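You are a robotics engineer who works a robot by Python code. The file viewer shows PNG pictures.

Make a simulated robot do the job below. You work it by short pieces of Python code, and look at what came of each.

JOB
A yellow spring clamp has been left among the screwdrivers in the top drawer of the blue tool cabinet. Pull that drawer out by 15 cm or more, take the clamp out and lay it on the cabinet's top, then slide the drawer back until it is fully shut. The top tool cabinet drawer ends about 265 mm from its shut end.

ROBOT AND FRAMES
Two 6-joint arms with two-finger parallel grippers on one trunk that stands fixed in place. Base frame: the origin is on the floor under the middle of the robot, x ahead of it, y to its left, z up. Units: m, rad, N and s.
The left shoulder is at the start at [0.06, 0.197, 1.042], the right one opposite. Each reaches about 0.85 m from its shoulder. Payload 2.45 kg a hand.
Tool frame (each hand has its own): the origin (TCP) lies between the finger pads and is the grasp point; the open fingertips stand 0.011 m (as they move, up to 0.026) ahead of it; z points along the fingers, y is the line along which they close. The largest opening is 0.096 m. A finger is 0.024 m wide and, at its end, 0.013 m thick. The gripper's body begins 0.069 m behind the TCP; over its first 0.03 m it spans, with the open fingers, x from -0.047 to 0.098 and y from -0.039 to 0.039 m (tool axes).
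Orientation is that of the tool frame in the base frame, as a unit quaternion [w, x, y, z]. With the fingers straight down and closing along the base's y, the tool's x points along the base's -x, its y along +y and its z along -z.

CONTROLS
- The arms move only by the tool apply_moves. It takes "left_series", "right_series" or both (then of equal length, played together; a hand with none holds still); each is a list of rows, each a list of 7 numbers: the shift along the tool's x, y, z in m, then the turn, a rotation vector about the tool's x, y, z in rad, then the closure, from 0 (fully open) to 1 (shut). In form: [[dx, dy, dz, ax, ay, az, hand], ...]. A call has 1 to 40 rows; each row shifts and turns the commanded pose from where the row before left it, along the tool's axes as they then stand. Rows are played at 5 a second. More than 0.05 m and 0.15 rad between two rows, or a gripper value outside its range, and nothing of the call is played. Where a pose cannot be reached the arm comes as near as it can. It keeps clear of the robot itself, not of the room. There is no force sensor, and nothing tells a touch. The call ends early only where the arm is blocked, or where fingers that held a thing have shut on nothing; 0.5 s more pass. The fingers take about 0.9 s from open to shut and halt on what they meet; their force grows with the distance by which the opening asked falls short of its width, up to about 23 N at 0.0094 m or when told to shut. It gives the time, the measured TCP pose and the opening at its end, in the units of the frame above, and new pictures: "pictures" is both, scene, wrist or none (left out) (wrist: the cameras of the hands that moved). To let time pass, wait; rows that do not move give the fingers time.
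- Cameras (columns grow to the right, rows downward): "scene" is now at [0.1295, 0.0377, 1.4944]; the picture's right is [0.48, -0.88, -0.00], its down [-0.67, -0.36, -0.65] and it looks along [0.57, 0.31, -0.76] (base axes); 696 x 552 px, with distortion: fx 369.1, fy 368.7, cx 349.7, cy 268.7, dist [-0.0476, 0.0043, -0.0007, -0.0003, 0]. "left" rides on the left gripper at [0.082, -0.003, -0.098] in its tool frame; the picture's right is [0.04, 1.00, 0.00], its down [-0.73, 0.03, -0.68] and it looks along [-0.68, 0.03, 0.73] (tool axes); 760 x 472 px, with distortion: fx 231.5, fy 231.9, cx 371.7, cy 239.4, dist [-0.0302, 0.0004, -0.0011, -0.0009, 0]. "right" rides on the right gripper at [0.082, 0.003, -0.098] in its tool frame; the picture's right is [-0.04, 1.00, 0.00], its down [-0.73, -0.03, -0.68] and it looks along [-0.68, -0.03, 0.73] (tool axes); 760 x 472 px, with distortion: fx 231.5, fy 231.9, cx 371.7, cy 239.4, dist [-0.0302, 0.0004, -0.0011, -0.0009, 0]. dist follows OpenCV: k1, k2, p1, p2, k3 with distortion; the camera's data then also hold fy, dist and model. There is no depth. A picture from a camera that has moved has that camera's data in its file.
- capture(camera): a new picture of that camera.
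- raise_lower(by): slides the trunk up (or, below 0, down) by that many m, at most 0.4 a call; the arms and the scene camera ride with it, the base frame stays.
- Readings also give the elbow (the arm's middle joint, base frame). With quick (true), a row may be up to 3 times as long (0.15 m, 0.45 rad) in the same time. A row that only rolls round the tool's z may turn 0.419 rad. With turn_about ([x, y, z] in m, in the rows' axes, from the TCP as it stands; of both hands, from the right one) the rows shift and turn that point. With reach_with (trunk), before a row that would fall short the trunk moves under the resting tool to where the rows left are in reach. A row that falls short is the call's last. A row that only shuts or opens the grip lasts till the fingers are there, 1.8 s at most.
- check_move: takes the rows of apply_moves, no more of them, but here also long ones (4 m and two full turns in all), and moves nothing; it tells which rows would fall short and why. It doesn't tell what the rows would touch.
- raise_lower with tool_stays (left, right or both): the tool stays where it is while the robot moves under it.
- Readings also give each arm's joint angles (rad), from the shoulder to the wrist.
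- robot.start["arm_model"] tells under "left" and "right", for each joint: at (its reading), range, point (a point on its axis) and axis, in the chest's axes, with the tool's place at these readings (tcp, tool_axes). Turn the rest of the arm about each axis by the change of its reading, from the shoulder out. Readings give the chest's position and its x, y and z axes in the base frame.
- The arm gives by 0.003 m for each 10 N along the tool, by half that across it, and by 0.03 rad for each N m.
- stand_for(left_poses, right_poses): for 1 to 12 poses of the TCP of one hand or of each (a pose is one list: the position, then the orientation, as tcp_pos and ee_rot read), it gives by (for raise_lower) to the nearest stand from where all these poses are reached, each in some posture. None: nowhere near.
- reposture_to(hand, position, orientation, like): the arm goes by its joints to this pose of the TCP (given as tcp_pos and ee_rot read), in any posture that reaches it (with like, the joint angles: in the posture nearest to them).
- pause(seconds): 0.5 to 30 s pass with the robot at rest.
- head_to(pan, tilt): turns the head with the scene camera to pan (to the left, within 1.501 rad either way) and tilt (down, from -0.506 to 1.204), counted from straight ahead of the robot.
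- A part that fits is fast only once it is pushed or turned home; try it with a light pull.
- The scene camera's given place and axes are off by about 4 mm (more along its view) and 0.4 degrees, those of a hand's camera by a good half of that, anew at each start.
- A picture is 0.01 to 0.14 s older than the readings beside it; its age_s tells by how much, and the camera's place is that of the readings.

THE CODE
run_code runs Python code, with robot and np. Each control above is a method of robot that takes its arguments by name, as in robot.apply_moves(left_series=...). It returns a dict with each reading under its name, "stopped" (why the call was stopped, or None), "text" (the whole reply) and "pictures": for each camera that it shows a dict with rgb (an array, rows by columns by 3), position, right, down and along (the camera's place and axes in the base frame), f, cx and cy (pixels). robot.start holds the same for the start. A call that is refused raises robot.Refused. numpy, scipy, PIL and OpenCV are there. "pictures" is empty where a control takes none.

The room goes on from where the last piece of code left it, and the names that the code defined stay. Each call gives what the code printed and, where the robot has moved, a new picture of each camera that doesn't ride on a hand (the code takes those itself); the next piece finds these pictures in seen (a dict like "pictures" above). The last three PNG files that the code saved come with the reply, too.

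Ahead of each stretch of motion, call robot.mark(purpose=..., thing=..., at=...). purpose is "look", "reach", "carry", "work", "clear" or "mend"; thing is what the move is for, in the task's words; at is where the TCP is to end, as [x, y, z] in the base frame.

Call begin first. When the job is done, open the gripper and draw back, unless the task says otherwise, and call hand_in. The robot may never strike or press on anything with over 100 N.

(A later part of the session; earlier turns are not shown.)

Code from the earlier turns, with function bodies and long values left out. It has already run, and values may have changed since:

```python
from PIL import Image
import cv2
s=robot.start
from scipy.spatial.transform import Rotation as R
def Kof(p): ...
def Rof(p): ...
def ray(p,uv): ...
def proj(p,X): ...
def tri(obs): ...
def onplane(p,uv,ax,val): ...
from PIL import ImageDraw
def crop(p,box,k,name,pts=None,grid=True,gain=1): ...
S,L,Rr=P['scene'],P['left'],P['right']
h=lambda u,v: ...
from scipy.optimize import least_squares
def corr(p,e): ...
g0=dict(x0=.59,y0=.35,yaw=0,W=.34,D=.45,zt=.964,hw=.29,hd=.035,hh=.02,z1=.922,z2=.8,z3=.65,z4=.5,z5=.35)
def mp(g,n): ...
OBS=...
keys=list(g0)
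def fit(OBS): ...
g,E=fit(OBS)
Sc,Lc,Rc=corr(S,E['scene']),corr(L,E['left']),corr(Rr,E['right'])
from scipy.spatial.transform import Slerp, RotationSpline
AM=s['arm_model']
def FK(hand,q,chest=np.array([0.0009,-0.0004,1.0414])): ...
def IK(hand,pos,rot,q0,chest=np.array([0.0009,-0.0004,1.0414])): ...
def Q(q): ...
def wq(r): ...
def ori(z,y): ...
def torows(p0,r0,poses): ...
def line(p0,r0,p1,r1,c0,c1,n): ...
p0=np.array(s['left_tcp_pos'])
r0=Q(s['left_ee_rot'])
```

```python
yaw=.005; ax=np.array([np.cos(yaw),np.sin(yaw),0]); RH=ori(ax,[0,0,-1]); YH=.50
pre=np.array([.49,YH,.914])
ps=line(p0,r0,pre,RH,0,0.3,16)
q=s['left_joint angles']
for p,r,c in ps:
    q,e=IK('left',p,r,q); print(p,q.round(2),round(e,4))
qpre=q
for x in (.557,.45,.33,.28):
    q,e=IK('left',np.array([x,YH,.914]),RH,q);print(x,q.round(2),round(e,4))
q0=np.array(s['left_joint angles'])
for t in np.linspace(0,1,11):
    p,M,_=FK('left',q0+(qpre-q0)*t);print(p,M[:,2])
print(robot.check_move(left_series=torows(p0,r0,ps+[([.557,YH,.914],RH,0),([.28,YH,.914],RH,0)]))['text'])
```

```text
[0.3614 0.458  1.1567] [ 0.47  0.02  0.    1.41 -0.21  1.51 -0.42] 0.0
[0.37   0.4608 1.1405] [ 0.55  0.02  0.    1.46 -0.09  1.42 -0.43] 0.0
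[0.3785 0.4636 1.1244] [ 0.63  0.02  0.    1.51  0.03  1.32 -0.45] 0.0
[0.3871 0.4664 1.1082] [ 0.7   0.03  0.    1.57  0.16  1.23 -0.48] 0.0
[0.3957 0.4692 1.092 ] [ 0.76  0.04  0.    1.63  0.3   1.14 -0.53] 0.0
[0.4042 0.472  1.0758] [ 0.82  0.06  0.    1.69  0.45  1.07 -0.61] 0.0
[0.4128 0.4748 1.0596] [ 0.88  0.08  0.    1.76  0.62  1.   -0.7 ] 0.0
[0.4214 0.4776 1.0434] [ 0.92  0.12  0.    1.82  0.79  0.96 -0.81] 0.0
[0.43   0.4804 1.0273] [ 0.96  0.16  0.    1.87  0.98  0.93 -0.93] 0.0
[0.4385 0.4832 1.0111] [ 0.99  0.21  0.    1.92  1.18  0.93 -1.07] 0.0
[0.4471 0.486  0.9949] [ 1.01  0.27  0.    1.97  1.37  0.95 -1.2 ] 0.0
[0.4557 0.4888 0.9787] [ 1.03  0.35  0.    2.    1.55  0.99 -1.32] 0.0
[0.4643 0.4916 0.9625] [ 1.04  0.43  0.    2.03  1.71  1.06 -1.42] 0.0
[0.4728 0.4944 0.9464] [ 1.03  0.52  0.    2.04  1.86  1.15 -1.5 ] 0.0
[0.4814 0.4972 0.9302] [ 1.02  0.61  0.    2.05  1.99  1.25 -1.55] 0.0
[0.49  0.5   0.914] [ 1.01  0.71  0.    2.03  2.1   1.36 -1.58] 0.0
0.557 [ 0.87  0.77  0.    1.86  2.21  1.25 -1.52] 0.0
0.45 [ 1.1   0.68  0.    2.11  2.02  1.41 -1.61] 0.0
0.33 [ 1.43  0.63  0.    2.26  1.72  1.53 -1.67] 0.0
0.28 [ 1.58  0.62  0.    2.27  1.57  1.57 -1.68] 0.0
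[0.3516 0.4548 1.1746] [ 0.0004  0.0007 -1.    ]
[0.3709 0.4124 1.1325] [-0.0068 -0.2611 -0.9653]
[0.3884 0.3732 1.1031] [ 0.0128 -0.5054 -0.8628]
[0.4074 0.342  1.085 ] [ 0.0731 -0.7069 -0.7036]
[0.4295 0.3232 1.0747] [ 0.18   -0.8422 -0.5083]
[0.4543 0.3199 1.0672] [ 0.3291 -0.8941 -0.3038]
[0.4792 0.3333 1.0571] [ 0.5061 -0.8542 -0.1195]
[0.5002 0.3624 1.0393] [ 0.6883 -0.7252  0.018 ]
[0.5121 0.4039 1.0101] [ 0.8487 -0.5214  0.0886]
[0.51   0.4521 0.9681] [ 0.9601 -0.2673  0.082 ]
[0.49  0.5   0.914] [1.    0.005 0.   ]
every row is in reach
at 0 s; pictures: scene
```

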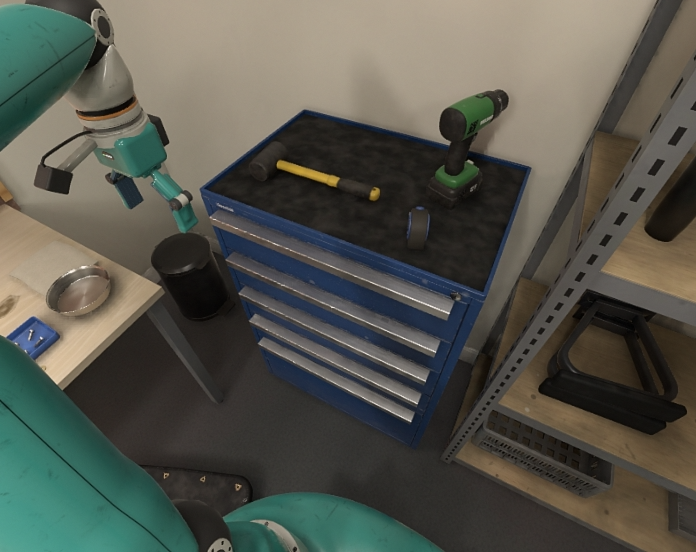

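```python
cur={'left':[p0.copy(),r0,0.]}
def show(r,hand='left'):
    print('t',r['clock'],'stopped',r['stopped'],'pos',r[hand+'_tcp_pos'],'rot',r[hand+'_ee_rot'],'w',r[hand+'_width'],'q',r[hand+'_joint angles'],'chest',r['chest position'])
def play(poses,hand='left',pictures='both'):
    global last
    rows=torows(cur[hand][0],cur[hand][1],poses)
    kw={hand+'_series':rows}
    if pictures: kw['pictures']=pictures
    last=robot.apply_moves(**kw)
    cur[hand]=[np.array(poses[-1][0],float),poses[-1][1],poses[-1][2]]
    show(last,hand); print('err',np.array(last[hand+'_tcp_pos'])-cur[hand][0],(Q(last[hand+'_ee_rot'])*cur[hand][1].inv()).as_rotvec())
    if last['stopped']: print(last['text'])
    return last
def save(p,name,k=2):
    im=Image.fromarray(p['rgb']); im.resize((im.width*k,im.height*k),Image.LANCZOS).save(name)
pre=np.array([.50,YH,.914])
robot.mark(purpose='reach',thing='top drawer handle',at=[.557,YH,.914])
r=play(line(p0,r0,pre,RH,0,0.35,16))
L1=r['pictures']['left'];S1=r['pictures']['scene']
L1c=corr(L1,E['left'])
pts=[mp(g,'1r'+k)*(1-t)+mp(g,'1l'+k)*t for k in 'tu' for t in np.linspace(0,1,30)]+[mp(g,'FR')*(1-t)+mp(g,'FL')*t for t in np.linspace(0,1,20)]
pts=[p for p in pts if (p-L1c['position'])@L1c['along']>.04]
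crop(L1,(0,0,760,472),2,'a.png',proj(L1c,pts))
```

```text
t 4.5 stopped None pos [0.4964, 0.5005, 0.9156] rot [-0.5, 0.502, -0.499, 0.499] w 0.0613 q [0.99, 0.7, 0.0, 2.025, 2.115, 1.344, -1.566] chest [0.0009, -0.0004, 1.0414]
err [-0.0036  0.0005  0.0016] [-0.002  0.002 -0.001]
at 4 s; pictures: scene, a.png
```

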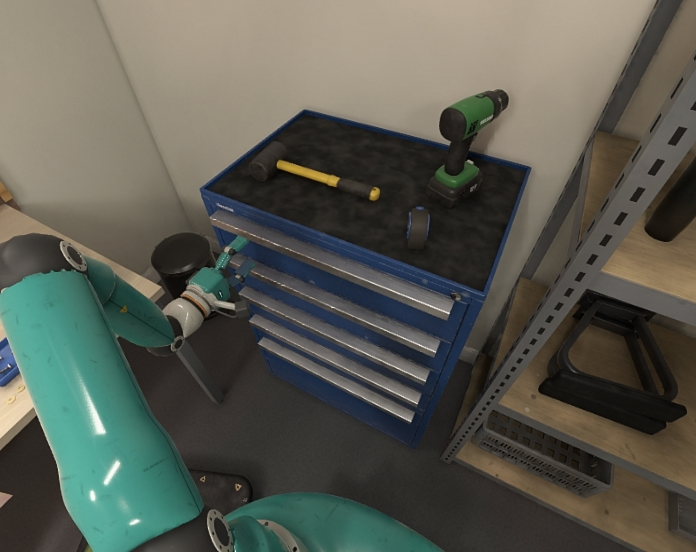

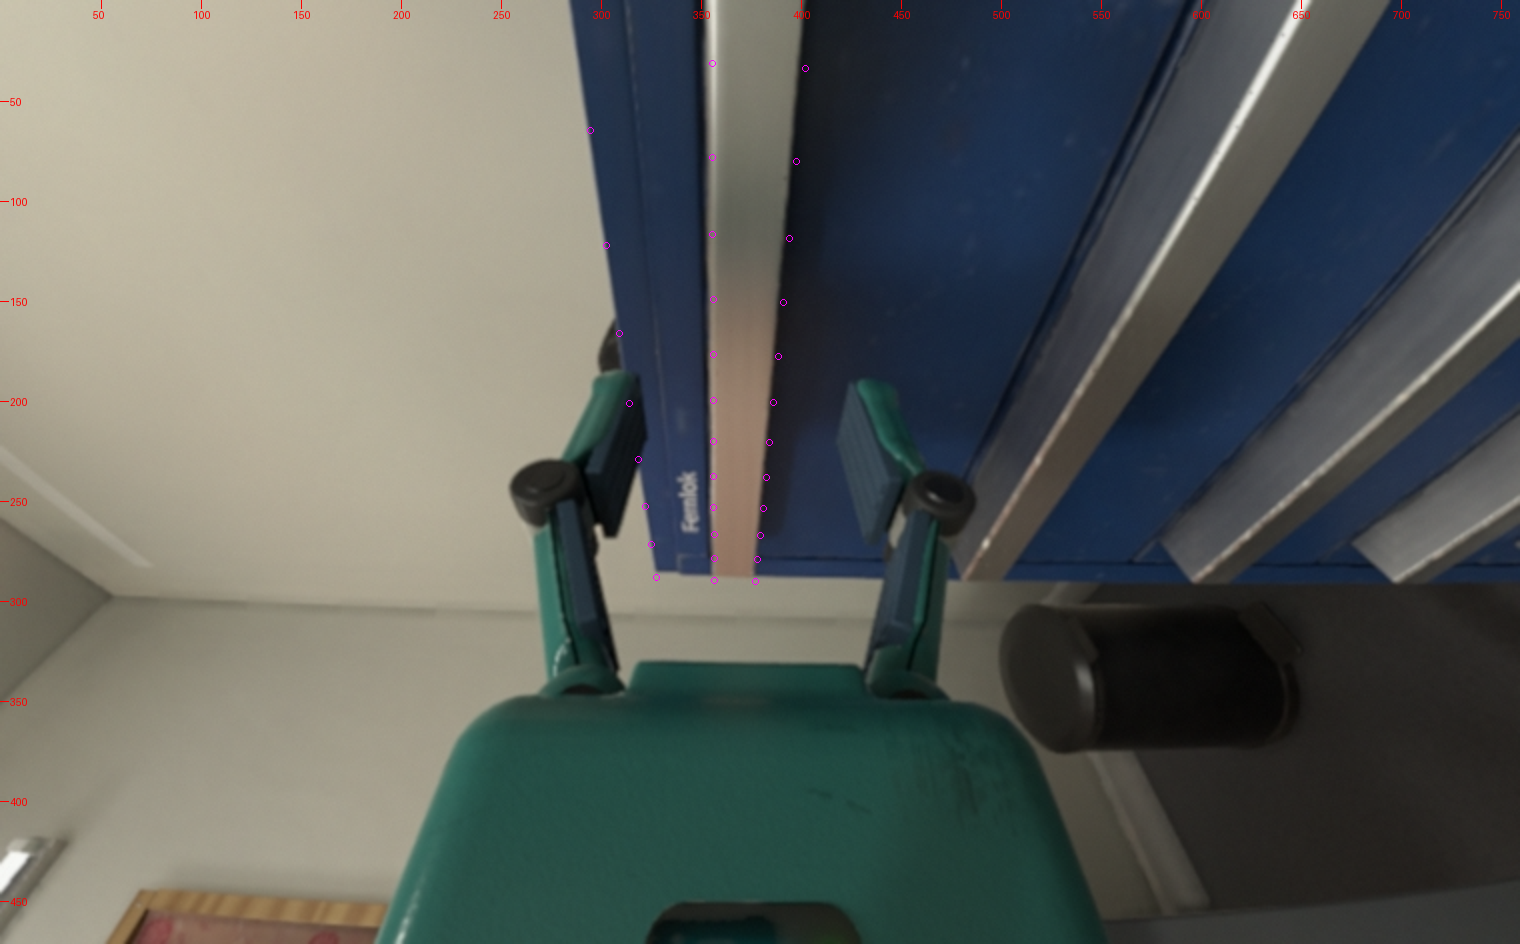

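```python
r=robot.capture(camera='left');L1=r['pictures']['left'];print(r['text'])
crop(L1,(310,250,410,310),10,'a.png')
crop(L1,(460,240,720,310),6,'b.png')
```

```text
taken
at 4 s; pictures: a.png, b.png
```

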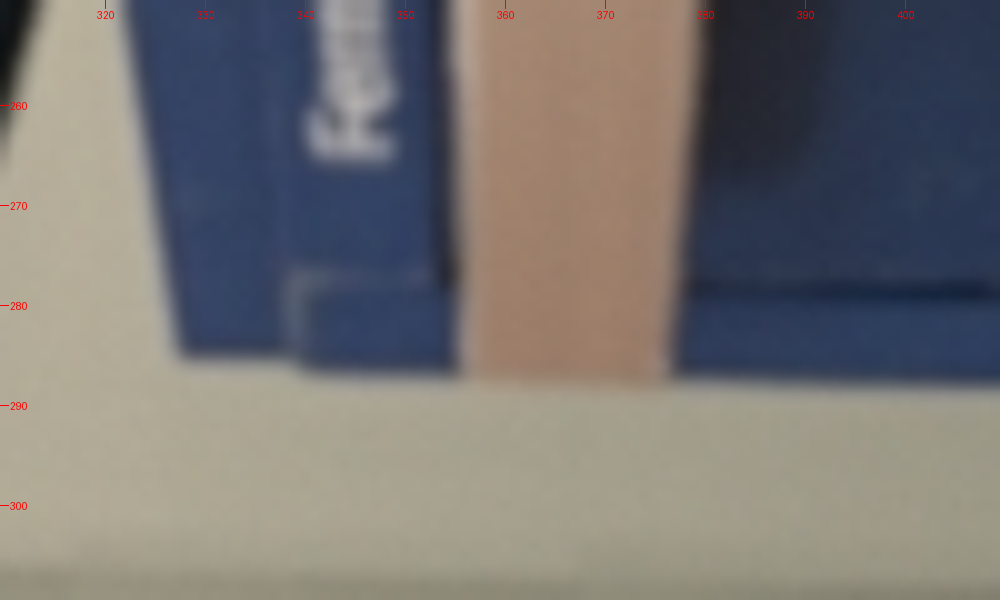

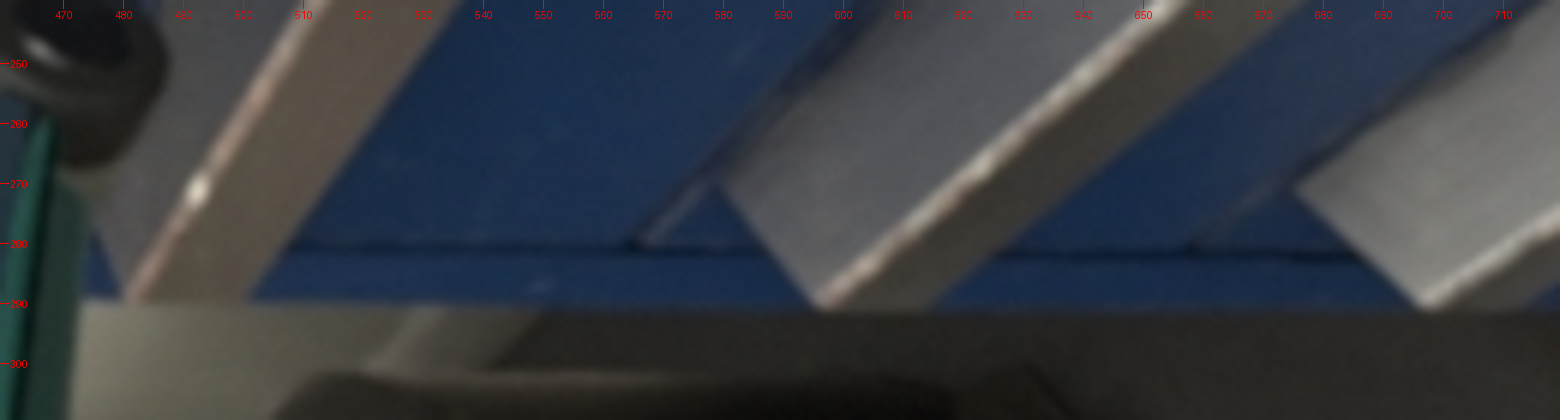

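```python
OBS.append(('left',L1,{'FL':(327.5,285.3),'1lt':(355.7,287.7),'1lu':(376.5,288.2),'2lt':(480.5,290),'2lu':(499,290.3),'3lt':(596,291),'3lb':(579,269.5),'3lu':(612.5,291.3),'4lt':(696.5,291.2),'4lb':(675,270.7)}))
g,E=fit(OBS)
print(L1['position'])
Sc,Lc,Rc=corr(S,E['scene']),corr(L,E['left']),corr(Rr,E['right'])
L1c=corr(L1,E['left'])
for uv in [h(1303,5),h(1160,290)]: print(onplane(L1c,uv,2,g['z2']))
for uv in [(351.5,10),(401,10),(353,150),(388,150)]: print(onplane(L1c,uv,0,g['x0']-g['hd']))
```

```text
{'x0': (np.float64(0.5894), np.float64(0.0016)), 'y0': (np.float64(0.3517), np.float64(0.0013)), 'yaw': (np.float64(0.0032), np.float64(0.0016)), 'W': (np.float64(0.3391), np.float64(0.0011)), 'D': (np.float64(0.4574), np.float64(0.0021)), 'zt': (np.float64(0.9688), np.float64(0.0014)), 'hw': (np.float64(0.2922), np.float64(0.0009)), 'hd': (np.float64(0.0341), np.float64(0.0004)), 'hh': (np.float64(0.0232), np.float64(0.0005)), 'z1': (np.float64(0.9266), np.float64(0.0015)), 'z2': (np.float64(0.7794), np.float64(0.002)), 'z3': (np.float64(0.6314), np.float64(0.0027)), 'z4': (np.float64(0.483), np.float64(0.0035)), 'z5': (np.float64(0.3346), np.float64(0.0047))}
{'scene': array([ 0.0023, -0.0002,  0.0013,  0.0099,  0.0005,  0.0085]), 'left': array([ 0.0009,  0.0011, -0.0006, -0.0038, -0.0005, -0.0011]), 'right': array([ 0.0001,  0.0002, -0.0016,  0.0036, -0.0018, -0.001 ])} 0.616915058441268 1.9852463044130928
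[0.3987 0.4196 0.9189]
[0.5537 0.4007 0.7794]
[0.5462 0.4697 0.7794]
[0.5553 0.414  0.9277]
[0.5553 0.413  0.9034]
[0.5553 0.4843 0.9279]
[0.5553 0.4833 0.9038]
at 4 s; pictures: none, as the robot has not moved
```

```python
ax=np.array([np.cos(.004),np.sin(.004),0])
c=cur['left'][0]; tgt=c+ax*.062
ps=[(c+ax*.025,RH,.4),(c+ax*.048,RH,.45),(tgt,RH,.5),(tgt,RH,1.)]
r=play(ps)
save(r['pictures']['left'],'a.png'); crop(r['pictures']['scene'],(190,180,330,320),7,'b.png')
```

```text
t 6.2 stopped None pos [0.5603, 0.4999, 0.916] rot [-0.502, 0.499, -0.497, 0.502] w 0.0232 q [0.866, 0.77, 0.0, 1.855, 2.21, 1.251, -1.511] chest [0.0005, -0.0005, 1.0415]
err [-0.0017 -0.0003  0.002 ] [-0.002 -0.008 -0.003]
at 6 s; pictures: scene, a.png, b.png
```

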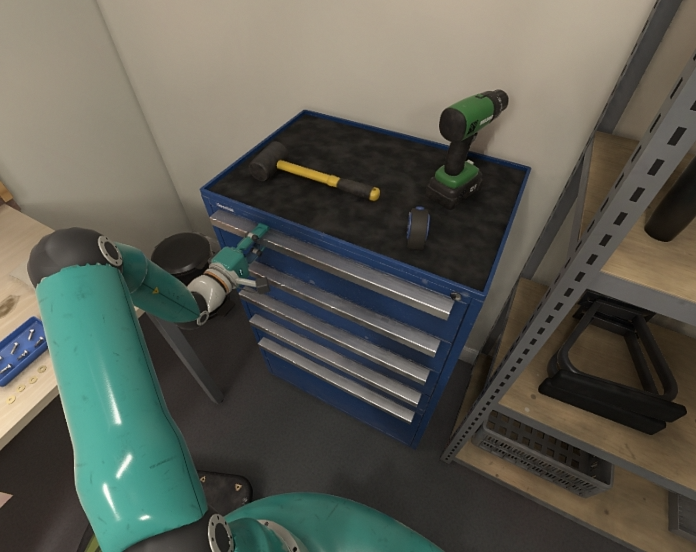

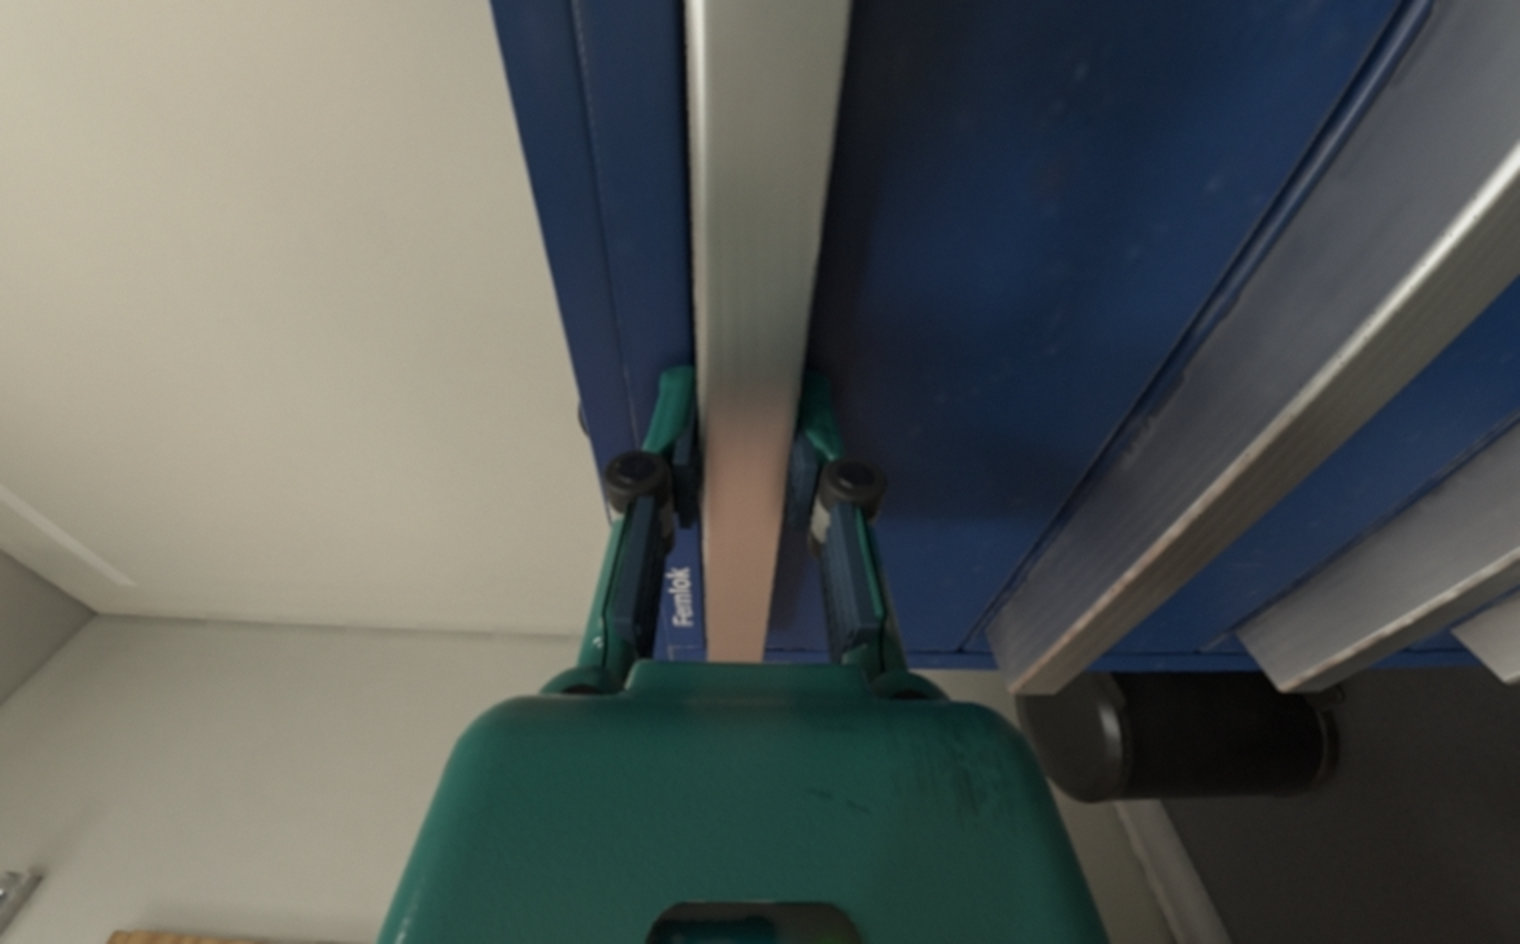

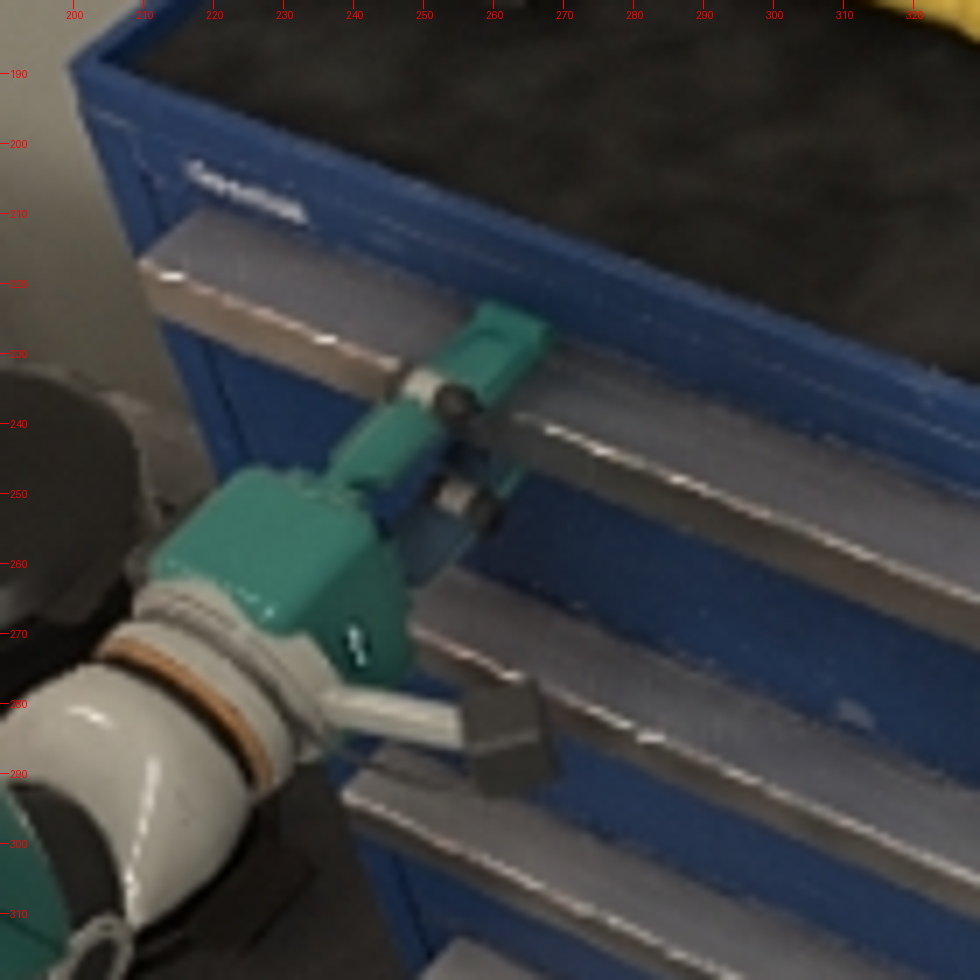

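```python
grip_cmd=cur['left'][0].copy(); grip_meas=np.array(last['left_tcp_pos']); Lgrip=r['pictures']['left']
end=grip_cmd-ax*.235
robot.mark(purpose='work',thing='top drawer',at=list(map(float,end)))
ts=np.linspace(0,1,17)[1:]; ss=.5-.5*np.cos(np.pi*ts)
r=play([(grip_cmd-ax*.235*u,RH,1.) for u in ss])
S2=r['pictures']['scene']
save(r['pictures']['left'],'a.png'); crop(S2,(130,170,490,440),4,'b.png',gain=1.3)
```

```text
t 9.8 stopped None pos [0.3264, 0.4996, 0.9154] rot [-0.505, 0.495, -0.495, 0.506] w 0.0228 q [1.435, 0.628, 0.0, 2.258, 1.7, 1.559, -1.669] chest [0.0011, -0.0005, 1.0415]
err [-0.0006  0.0003  0.0014] [-0.0009 -0.021  -0.006 ]
at 10 s; pictures: scene, a.png, b.png
```

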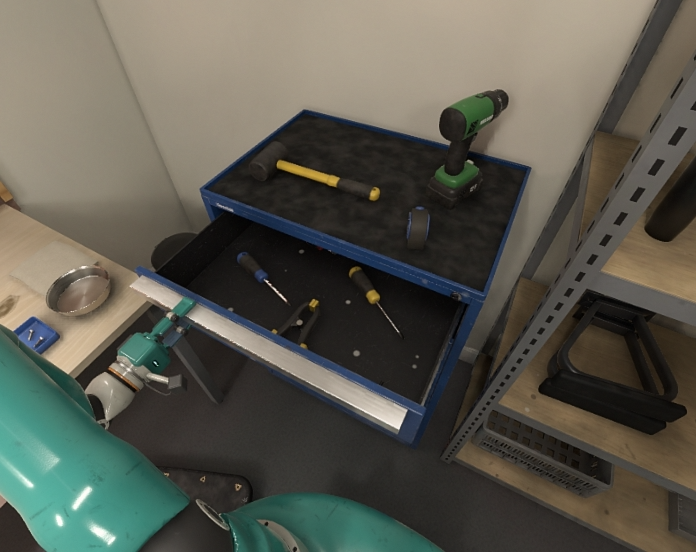

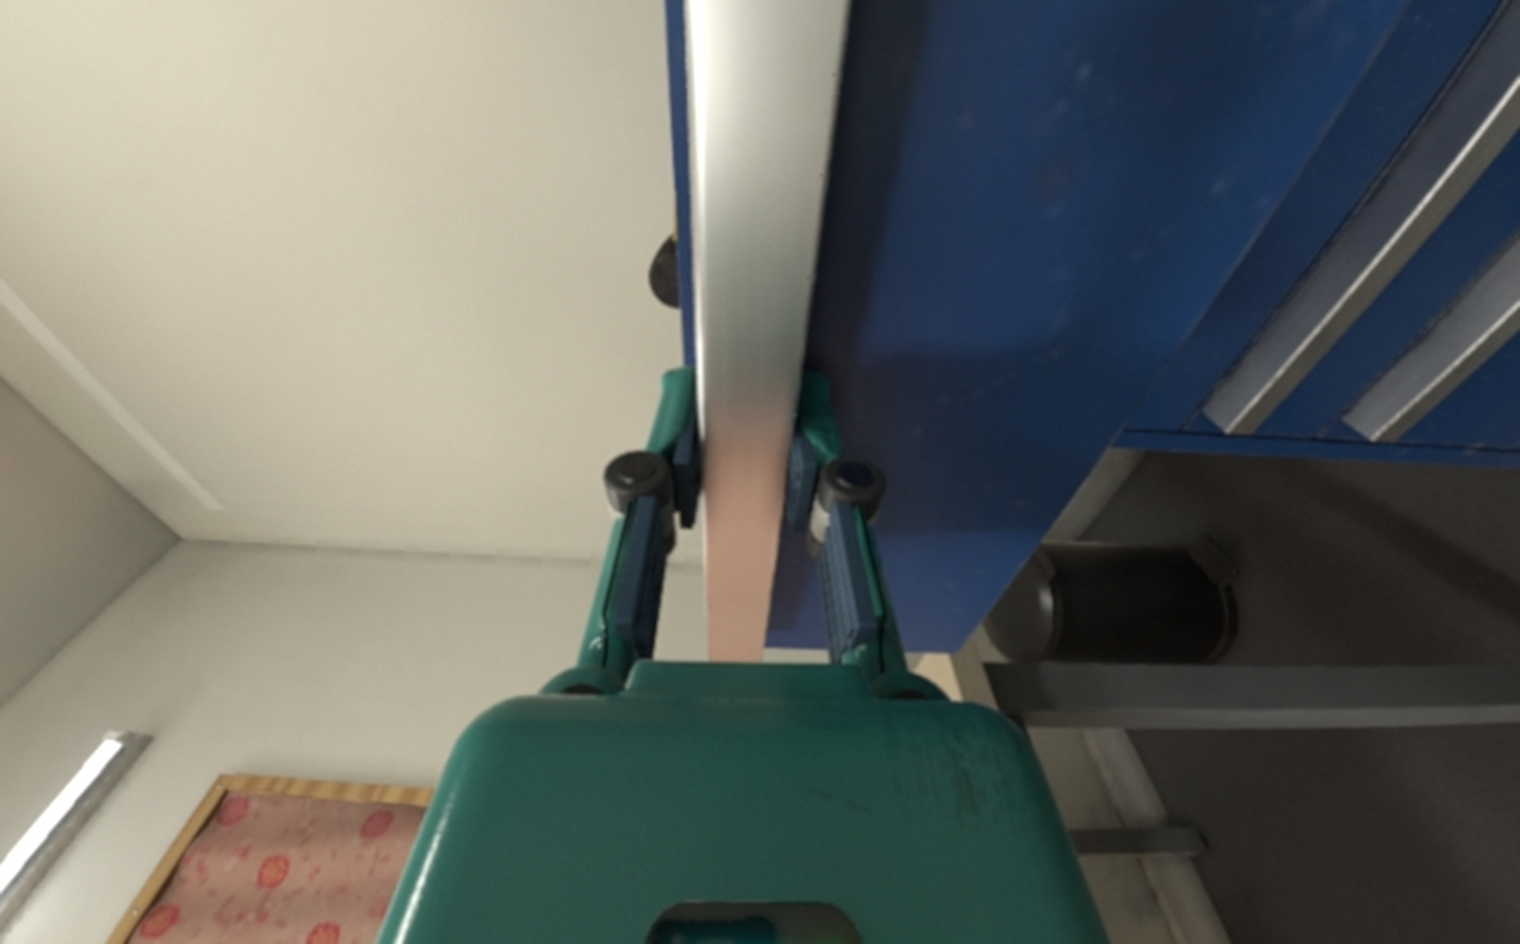

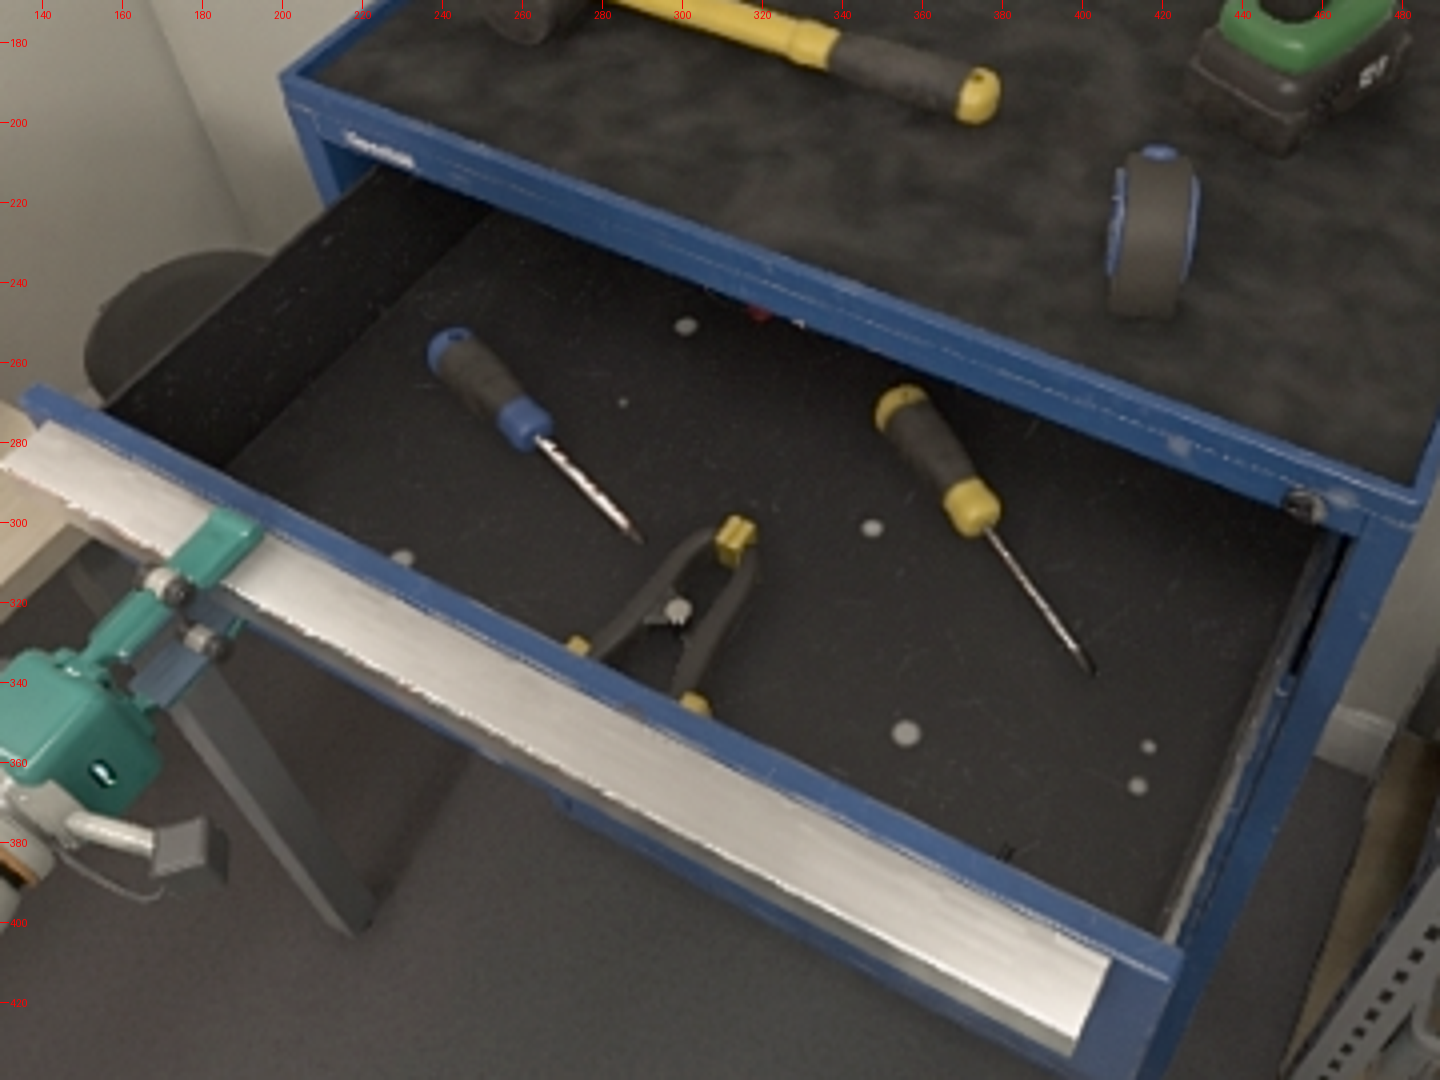

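```python
R2=robot.capture(camera='right')['pictures']['right']
S2c=corr(S2,E['scene']);R2c=corr(R2,E['right'])
print('handle right',onplane(S2c,(399,429),2,g['z1']))
save(R2,'a.png'); crop(R2,(480,20,760,200),6,'b.png',gain=1.6); crop(S2,(255,280,345,360),12,'c.png',gain=1.8)
```

```text
handle right [0.3218 0.0586 0.9266]
at 10 s; pictures: a.png, b.png, c.png
```

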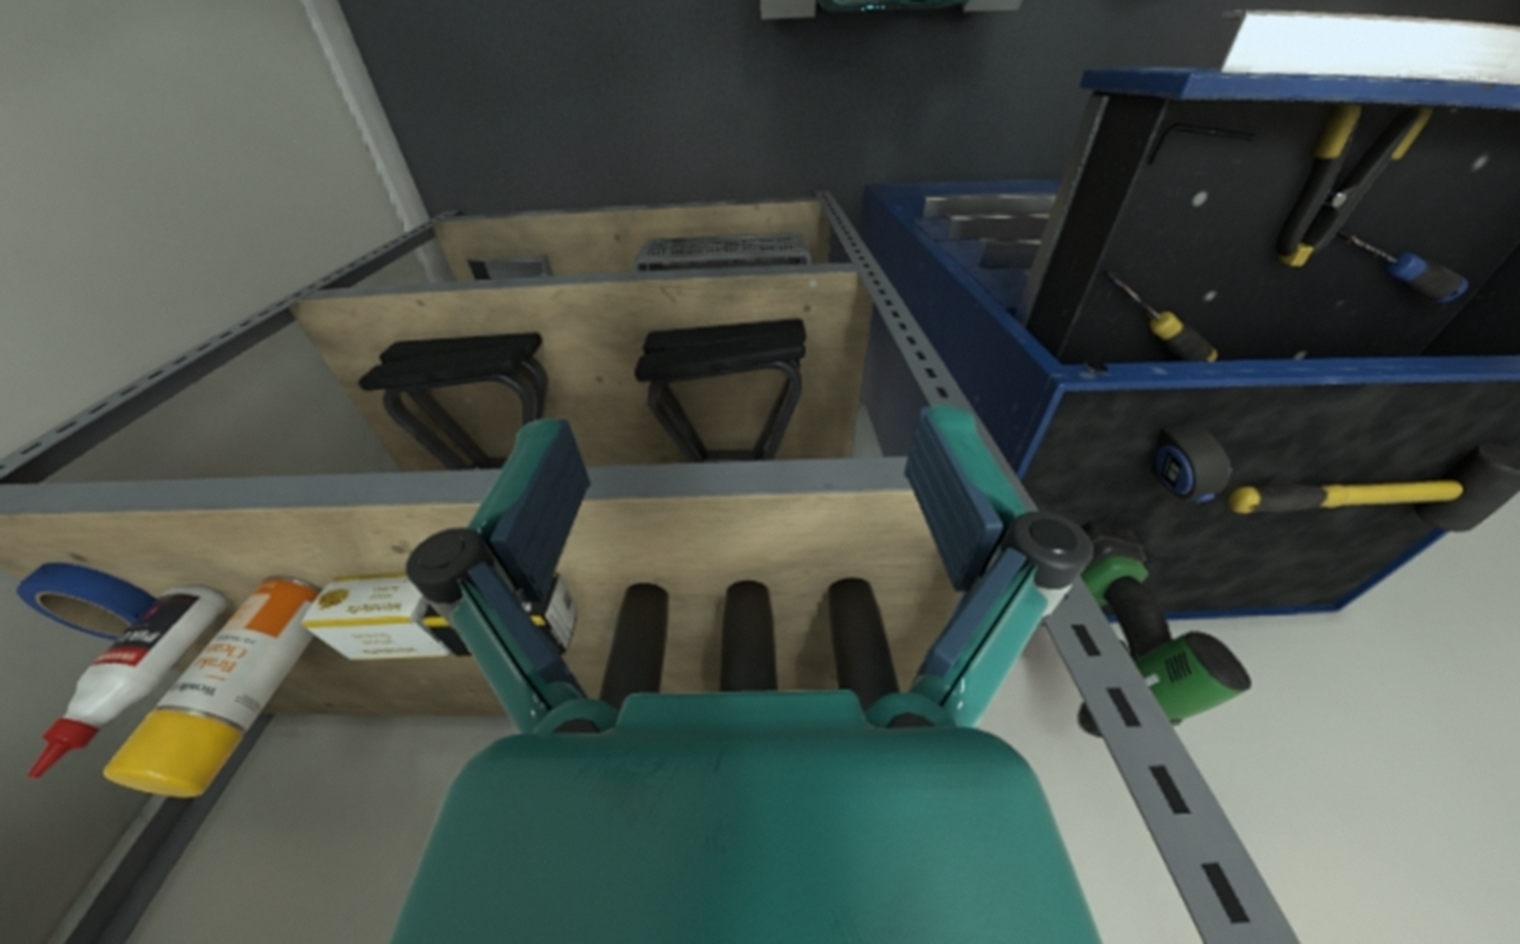

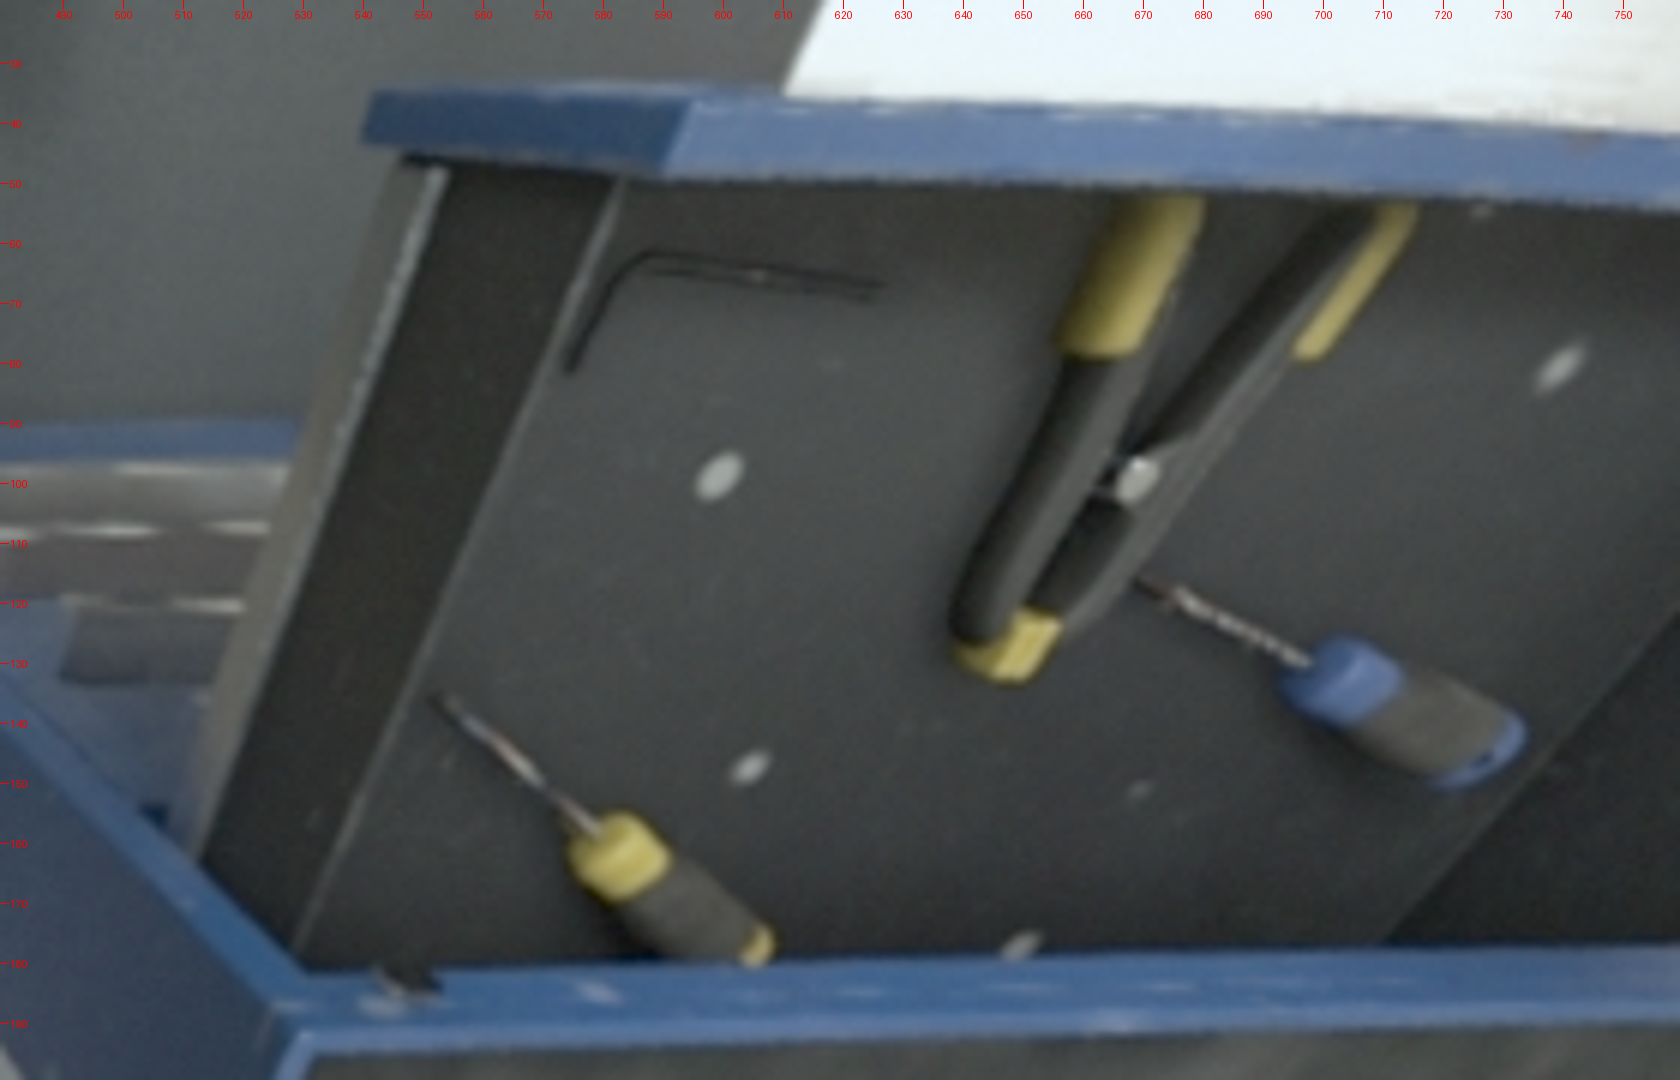

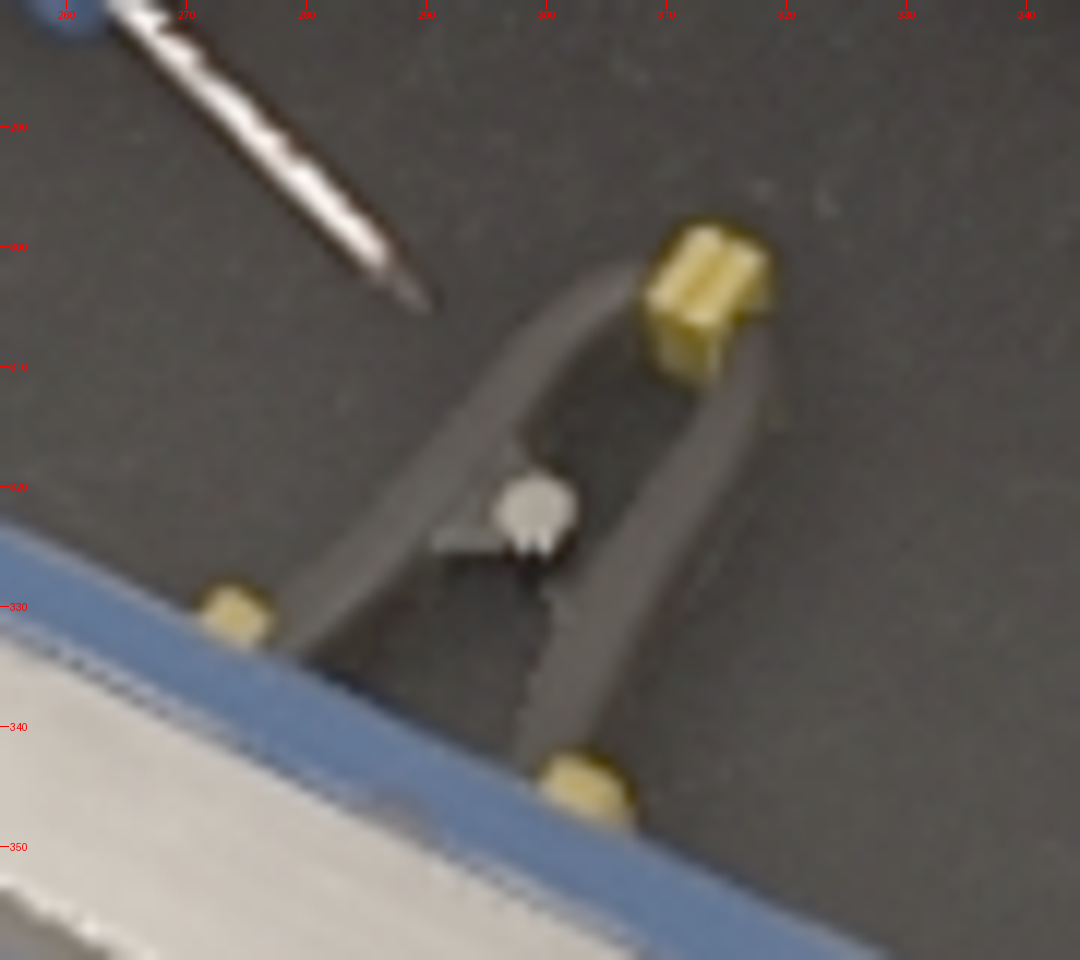

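```python
for n,a,b in [('spot1',(355.8,352.6),(599.3,98.7)),('spot2',(347.4,301.3),(604.5,147.3)),('spot3',(230,309),(739.5,80.7)),('spot4',(285,270),(669.3,151)),('pivot',(299,321.8),(669,99)),('pads',(313.4,302.4),(651,127)),('sd tip',(290,305),(669,116)),('front top R inner',(425.5,408),(590,48.5))]:
    print(n,tri([(S2c,a),(R2c,b)]))
def ortho(p,z,xr,yr,res=.0005,gain=1.6,name='a.png'):
    xs=np.arange(xr[1],xr[0],-res);ys=np.arange(yr[1],yr[0],-res)
    X,Y=np.meshgrid(xs,ys,indexing='ij');pts=np.c_[X.ravel(),Y.ravel(),np.full(X.size,z)]
    uv=proj(p,pts).reshape(*X.shape,2).astype(np.float32)
    im=cv2.remap(p['rgb'],uv[...,0],uv[...,1],cv2.INTER_CUBIC)
    im=Image.fromarray((255*(im/255.)**(1/gain)).astype(np.uint8));d=ImageDraw.Draw(im,'RGBA')
    st=.02 if res<.0005 else .05
    for x in np.arange(np.ceil(xr[0]/st)*st,xr[1],st):
        v=(xr[1]-x)/res;d.line([0,v,im.width,v],fill=(255,0,0,60));d.text((2,v),'%.2f'%x,fill='red')
    for y in np.arange(np.ceil(yr[0]/st)*st,yr[1],st):
        u=(yr[1]-y)/res;d.line([u,0,u,im.height],fill=(255,0,0,60));d.text((u,2),'%.2f'%y,fill='red')
    im.save(name)
zp=tri([(S2c,(299,321.8)),(R2c,(669,99))])[0][2]
ortho(S2c,zp-.003,(.34,.62),(.2,.5),.0003,name='a.png')
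ortho(S2c,.955,(.55,1.07),(-.02,.72),.0006,name='b.png')
```

```text
spot1 (array([0.4666, 0.2062, 0.7964]), [0.0001, 0.0001])
spot2 (array([0.5754, 0.2853, 0.796 ]), [0.0002, 0.0002])
spot3 (array([0.428 , 0.5133, 0.7967]), [0.0001, 0.0001])
spot4 (array([0.5873, 0.4702, 0.7952]), [0.0002, 0.0002])
pivot (array([0.4619, 0.342 , 0.8214]), [0.0004, 0.0004])
pads (array([0.5189, 0.3408, 0.8238]), [0.0005, 0.0005])
sd tip (array([0.5018, 0.396 , 0.7991]), [0.0001, 0.0001])
front top R inner (array([0.3699, 0.0355, 0.9295]), [0.0011, 0.0011])
at 10 s; pictures: a.png, b.png
```

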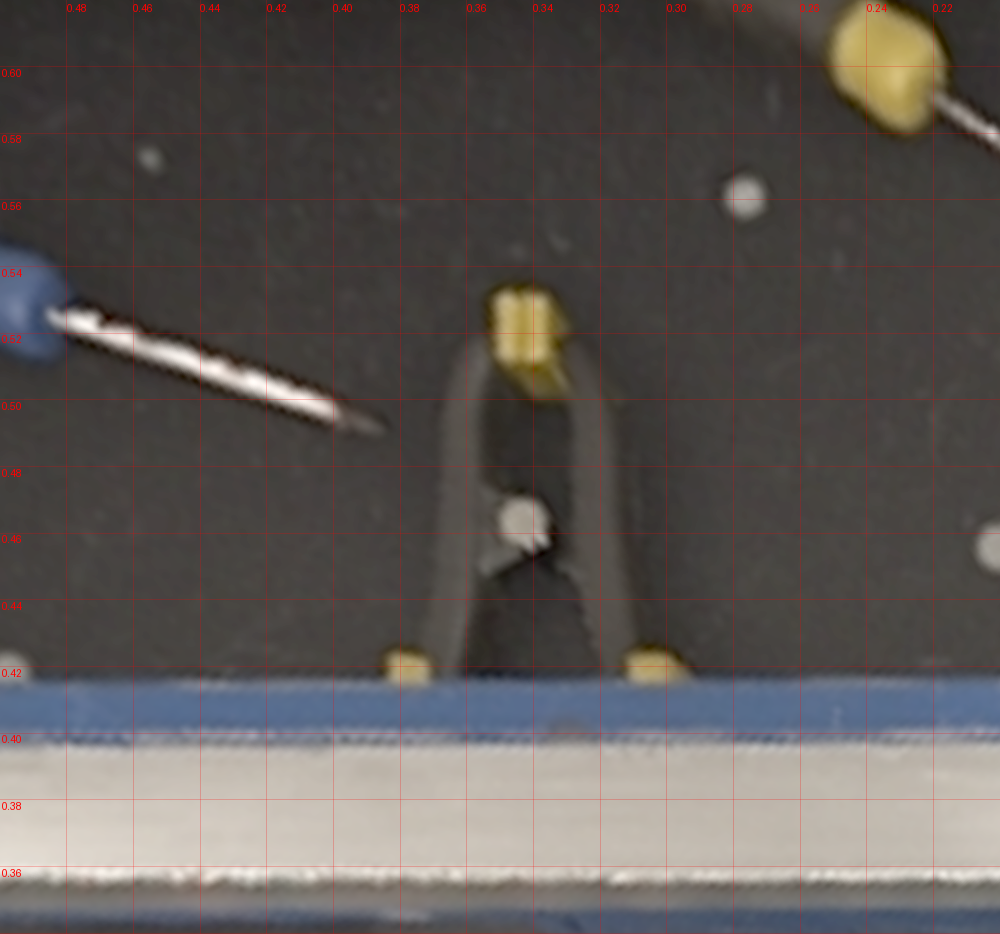

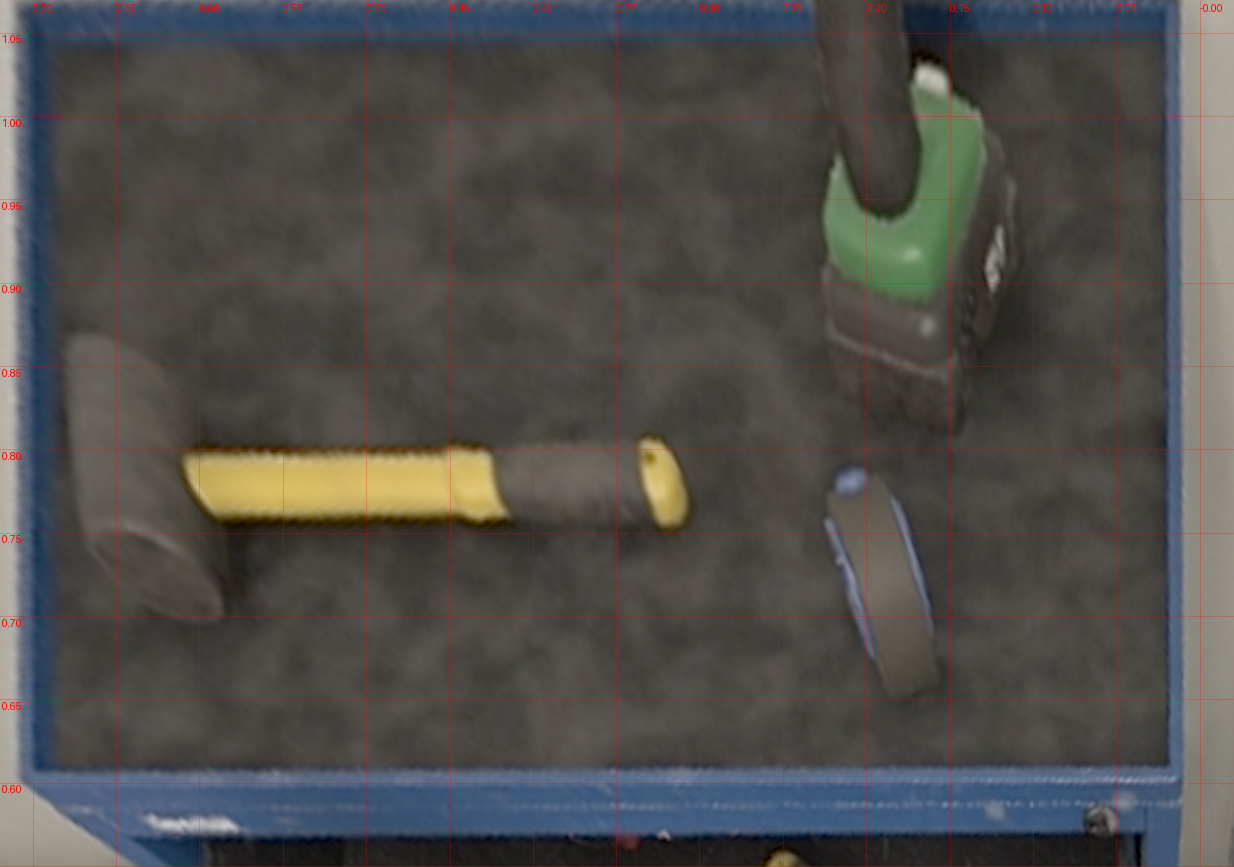

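```python
ortho(S2c,.925,(.12,.40),(.34,.62),.0003,name='a.png',gain=1.4)
crop(S,(20,80,220,240),6,'b.png',gain=1.4)
for uv in [h(70,372),h(76,328),h(140,385),h(145,345),h(338,283),h(320,235),h(330,310)]:
    X=onplane(Sc,uv,1,.445);print(r0.inv().apply(X-p0))
def down(yaw=0,tilt=0,roll=0):
    # tilt>0: top of hand leans to +x (before yaw); roll>0: top leans to -y
    return R.from_rotvec([0,0,yaw])*R.from_rotvec([roll,0,0])*R.from_rotvec([0,tilt,0])*r0
qv=s['left_joint angles']
for dz in (0,.07):
  ch=np.array([.0009,-.0004,1.0414+dz])
  print('pick',IK('left',np.array([.47,.342,.822]),down(0,.17),qv,ch))
  for x,y,yw in [(.66,.31,-1.57),(.667,.31,-1.57),(.66,.31,-1.75),(.667,.31,-1.75),(.66,.33,-1.85)]:
    print(dz,x,y,yw,IK('left',np.array([x,y,.982]),down(yw,.17),qv,ch),IK('left',np.array([x,y,1.02]),down(yw,.17),qv,ch)[0][3])
for x,y,yw in [(.66,.31,-1.57),(.667,.31,-1.57),(.66,.31,-1.75),(.667,.31,-1.75)]:
    print(robot.stand_for(left_poses=[[x,y,.982]+wq(down(yw,.17)),[x,y,1.02]+wq(down(yw,.17))])['text'])
```

```text
[ 0.1125 -0.0102 -0.1142]
[ 0.0985 -0.0102 -0.1308]
[ 0.0888 -0.0102 -0.0901]
[ 0.0754 -0.0102 -0.1068]
[-0.0463 -0.0102 -0.0793]
[-0.0469 -0.0102 -0.1113]
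[-0.0335 -0.0102 -0.0667]
pick (array([ 0.2979,  0.7132,  0.    ,  1.6707, -0.5003,  0.8903,  0.0767]), np.float64(3.072338144248206e-09))
0 0.66 0.31 -1.57 (array([ 0.0286,  1.1836,  0.    ,  0.2292, -0.5242,  1.6937, -1.6739]), np.float64(0.00022415111695930906)) 0.2292554466486518
0 0.667 0.31 -1.57 (array([ 0.0279,  1.1859,  0.    ,  0.2293, -0.5247,  1.6813, -1.6721]), np.float64(0.005679029199444955)) 0.22928213348102064
0 0.66 0.31 -1.75 (array([ 0.03  ,  1.0511,  0.    ,  0.5099, -0.5161,  1.5348, -1.7786]), np.float64(2.996082042272487e-11)) 0.22926218482772737
0 0.667 0.31 -1.75 (array([ 0.0296,  1.1834,  0.    ,  0.2293, -0.5183,  1.663 , -1.8516]), np.float64(0.0005012896736377375)) 0.22925611236519466
0 0.66 0.33 -1.85 (array([ 0.0633,  1.0328,  0.    ,  0.5227, -0.5096,  1.5069, -1.9091]), np.float64(5.6711021501396235e-12)) 0.22938517816596005
pick (array([ 0.3462,  0.8646,  0.    ,  1.6433, -0.5711,  0.7678,  0.1264]), np.float64(5.4756794204371326e-14))
0.07 0.66 0.31 -1.57 (array([ 0.0686,  1.0947,  0.    ,  0.649 , -0.5284,  1.3875, -1.5428]), np.float64(6.42017052080435e-11)) 0.530407352477341
0.07 0.667 0.31 -1.57 (array([ 0.0678,  1.154 ,  0.    ,  0.5243, -0.5233,  1.4444, -1.5754]), np.float64(7.993325592283534e-11)) 0.2820613157195602
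0.07 0.66 0.31 -1.75 (array([ 0.0703,  1.0506,  0.    ,  0.7402, -0.5322,  1.3156, -1.6977]), np.float64(1.2475481411498097e-08)) 0.6468110541474448
0.07 0.667 0.31 -1.75 (array([ 0.0695,  1.0969,  0.    ,  0.6436, -0.5262,  1.3594, -1.7231]), np.float64(1.5729041116523333e-10)) 0.5228590825955387
0.07 0.66 0.33 -1.85 (array([ 0.1038,  1.035 ,  0.    ,  0.7476, -0.5271,  1.2896, -1.8307]), np.float64(9.285620380540903e-09)) 0.6556397278323222
by: None
by: None
by: None
by: None
at 10 s; pictures: scene, a.png, b.png
```

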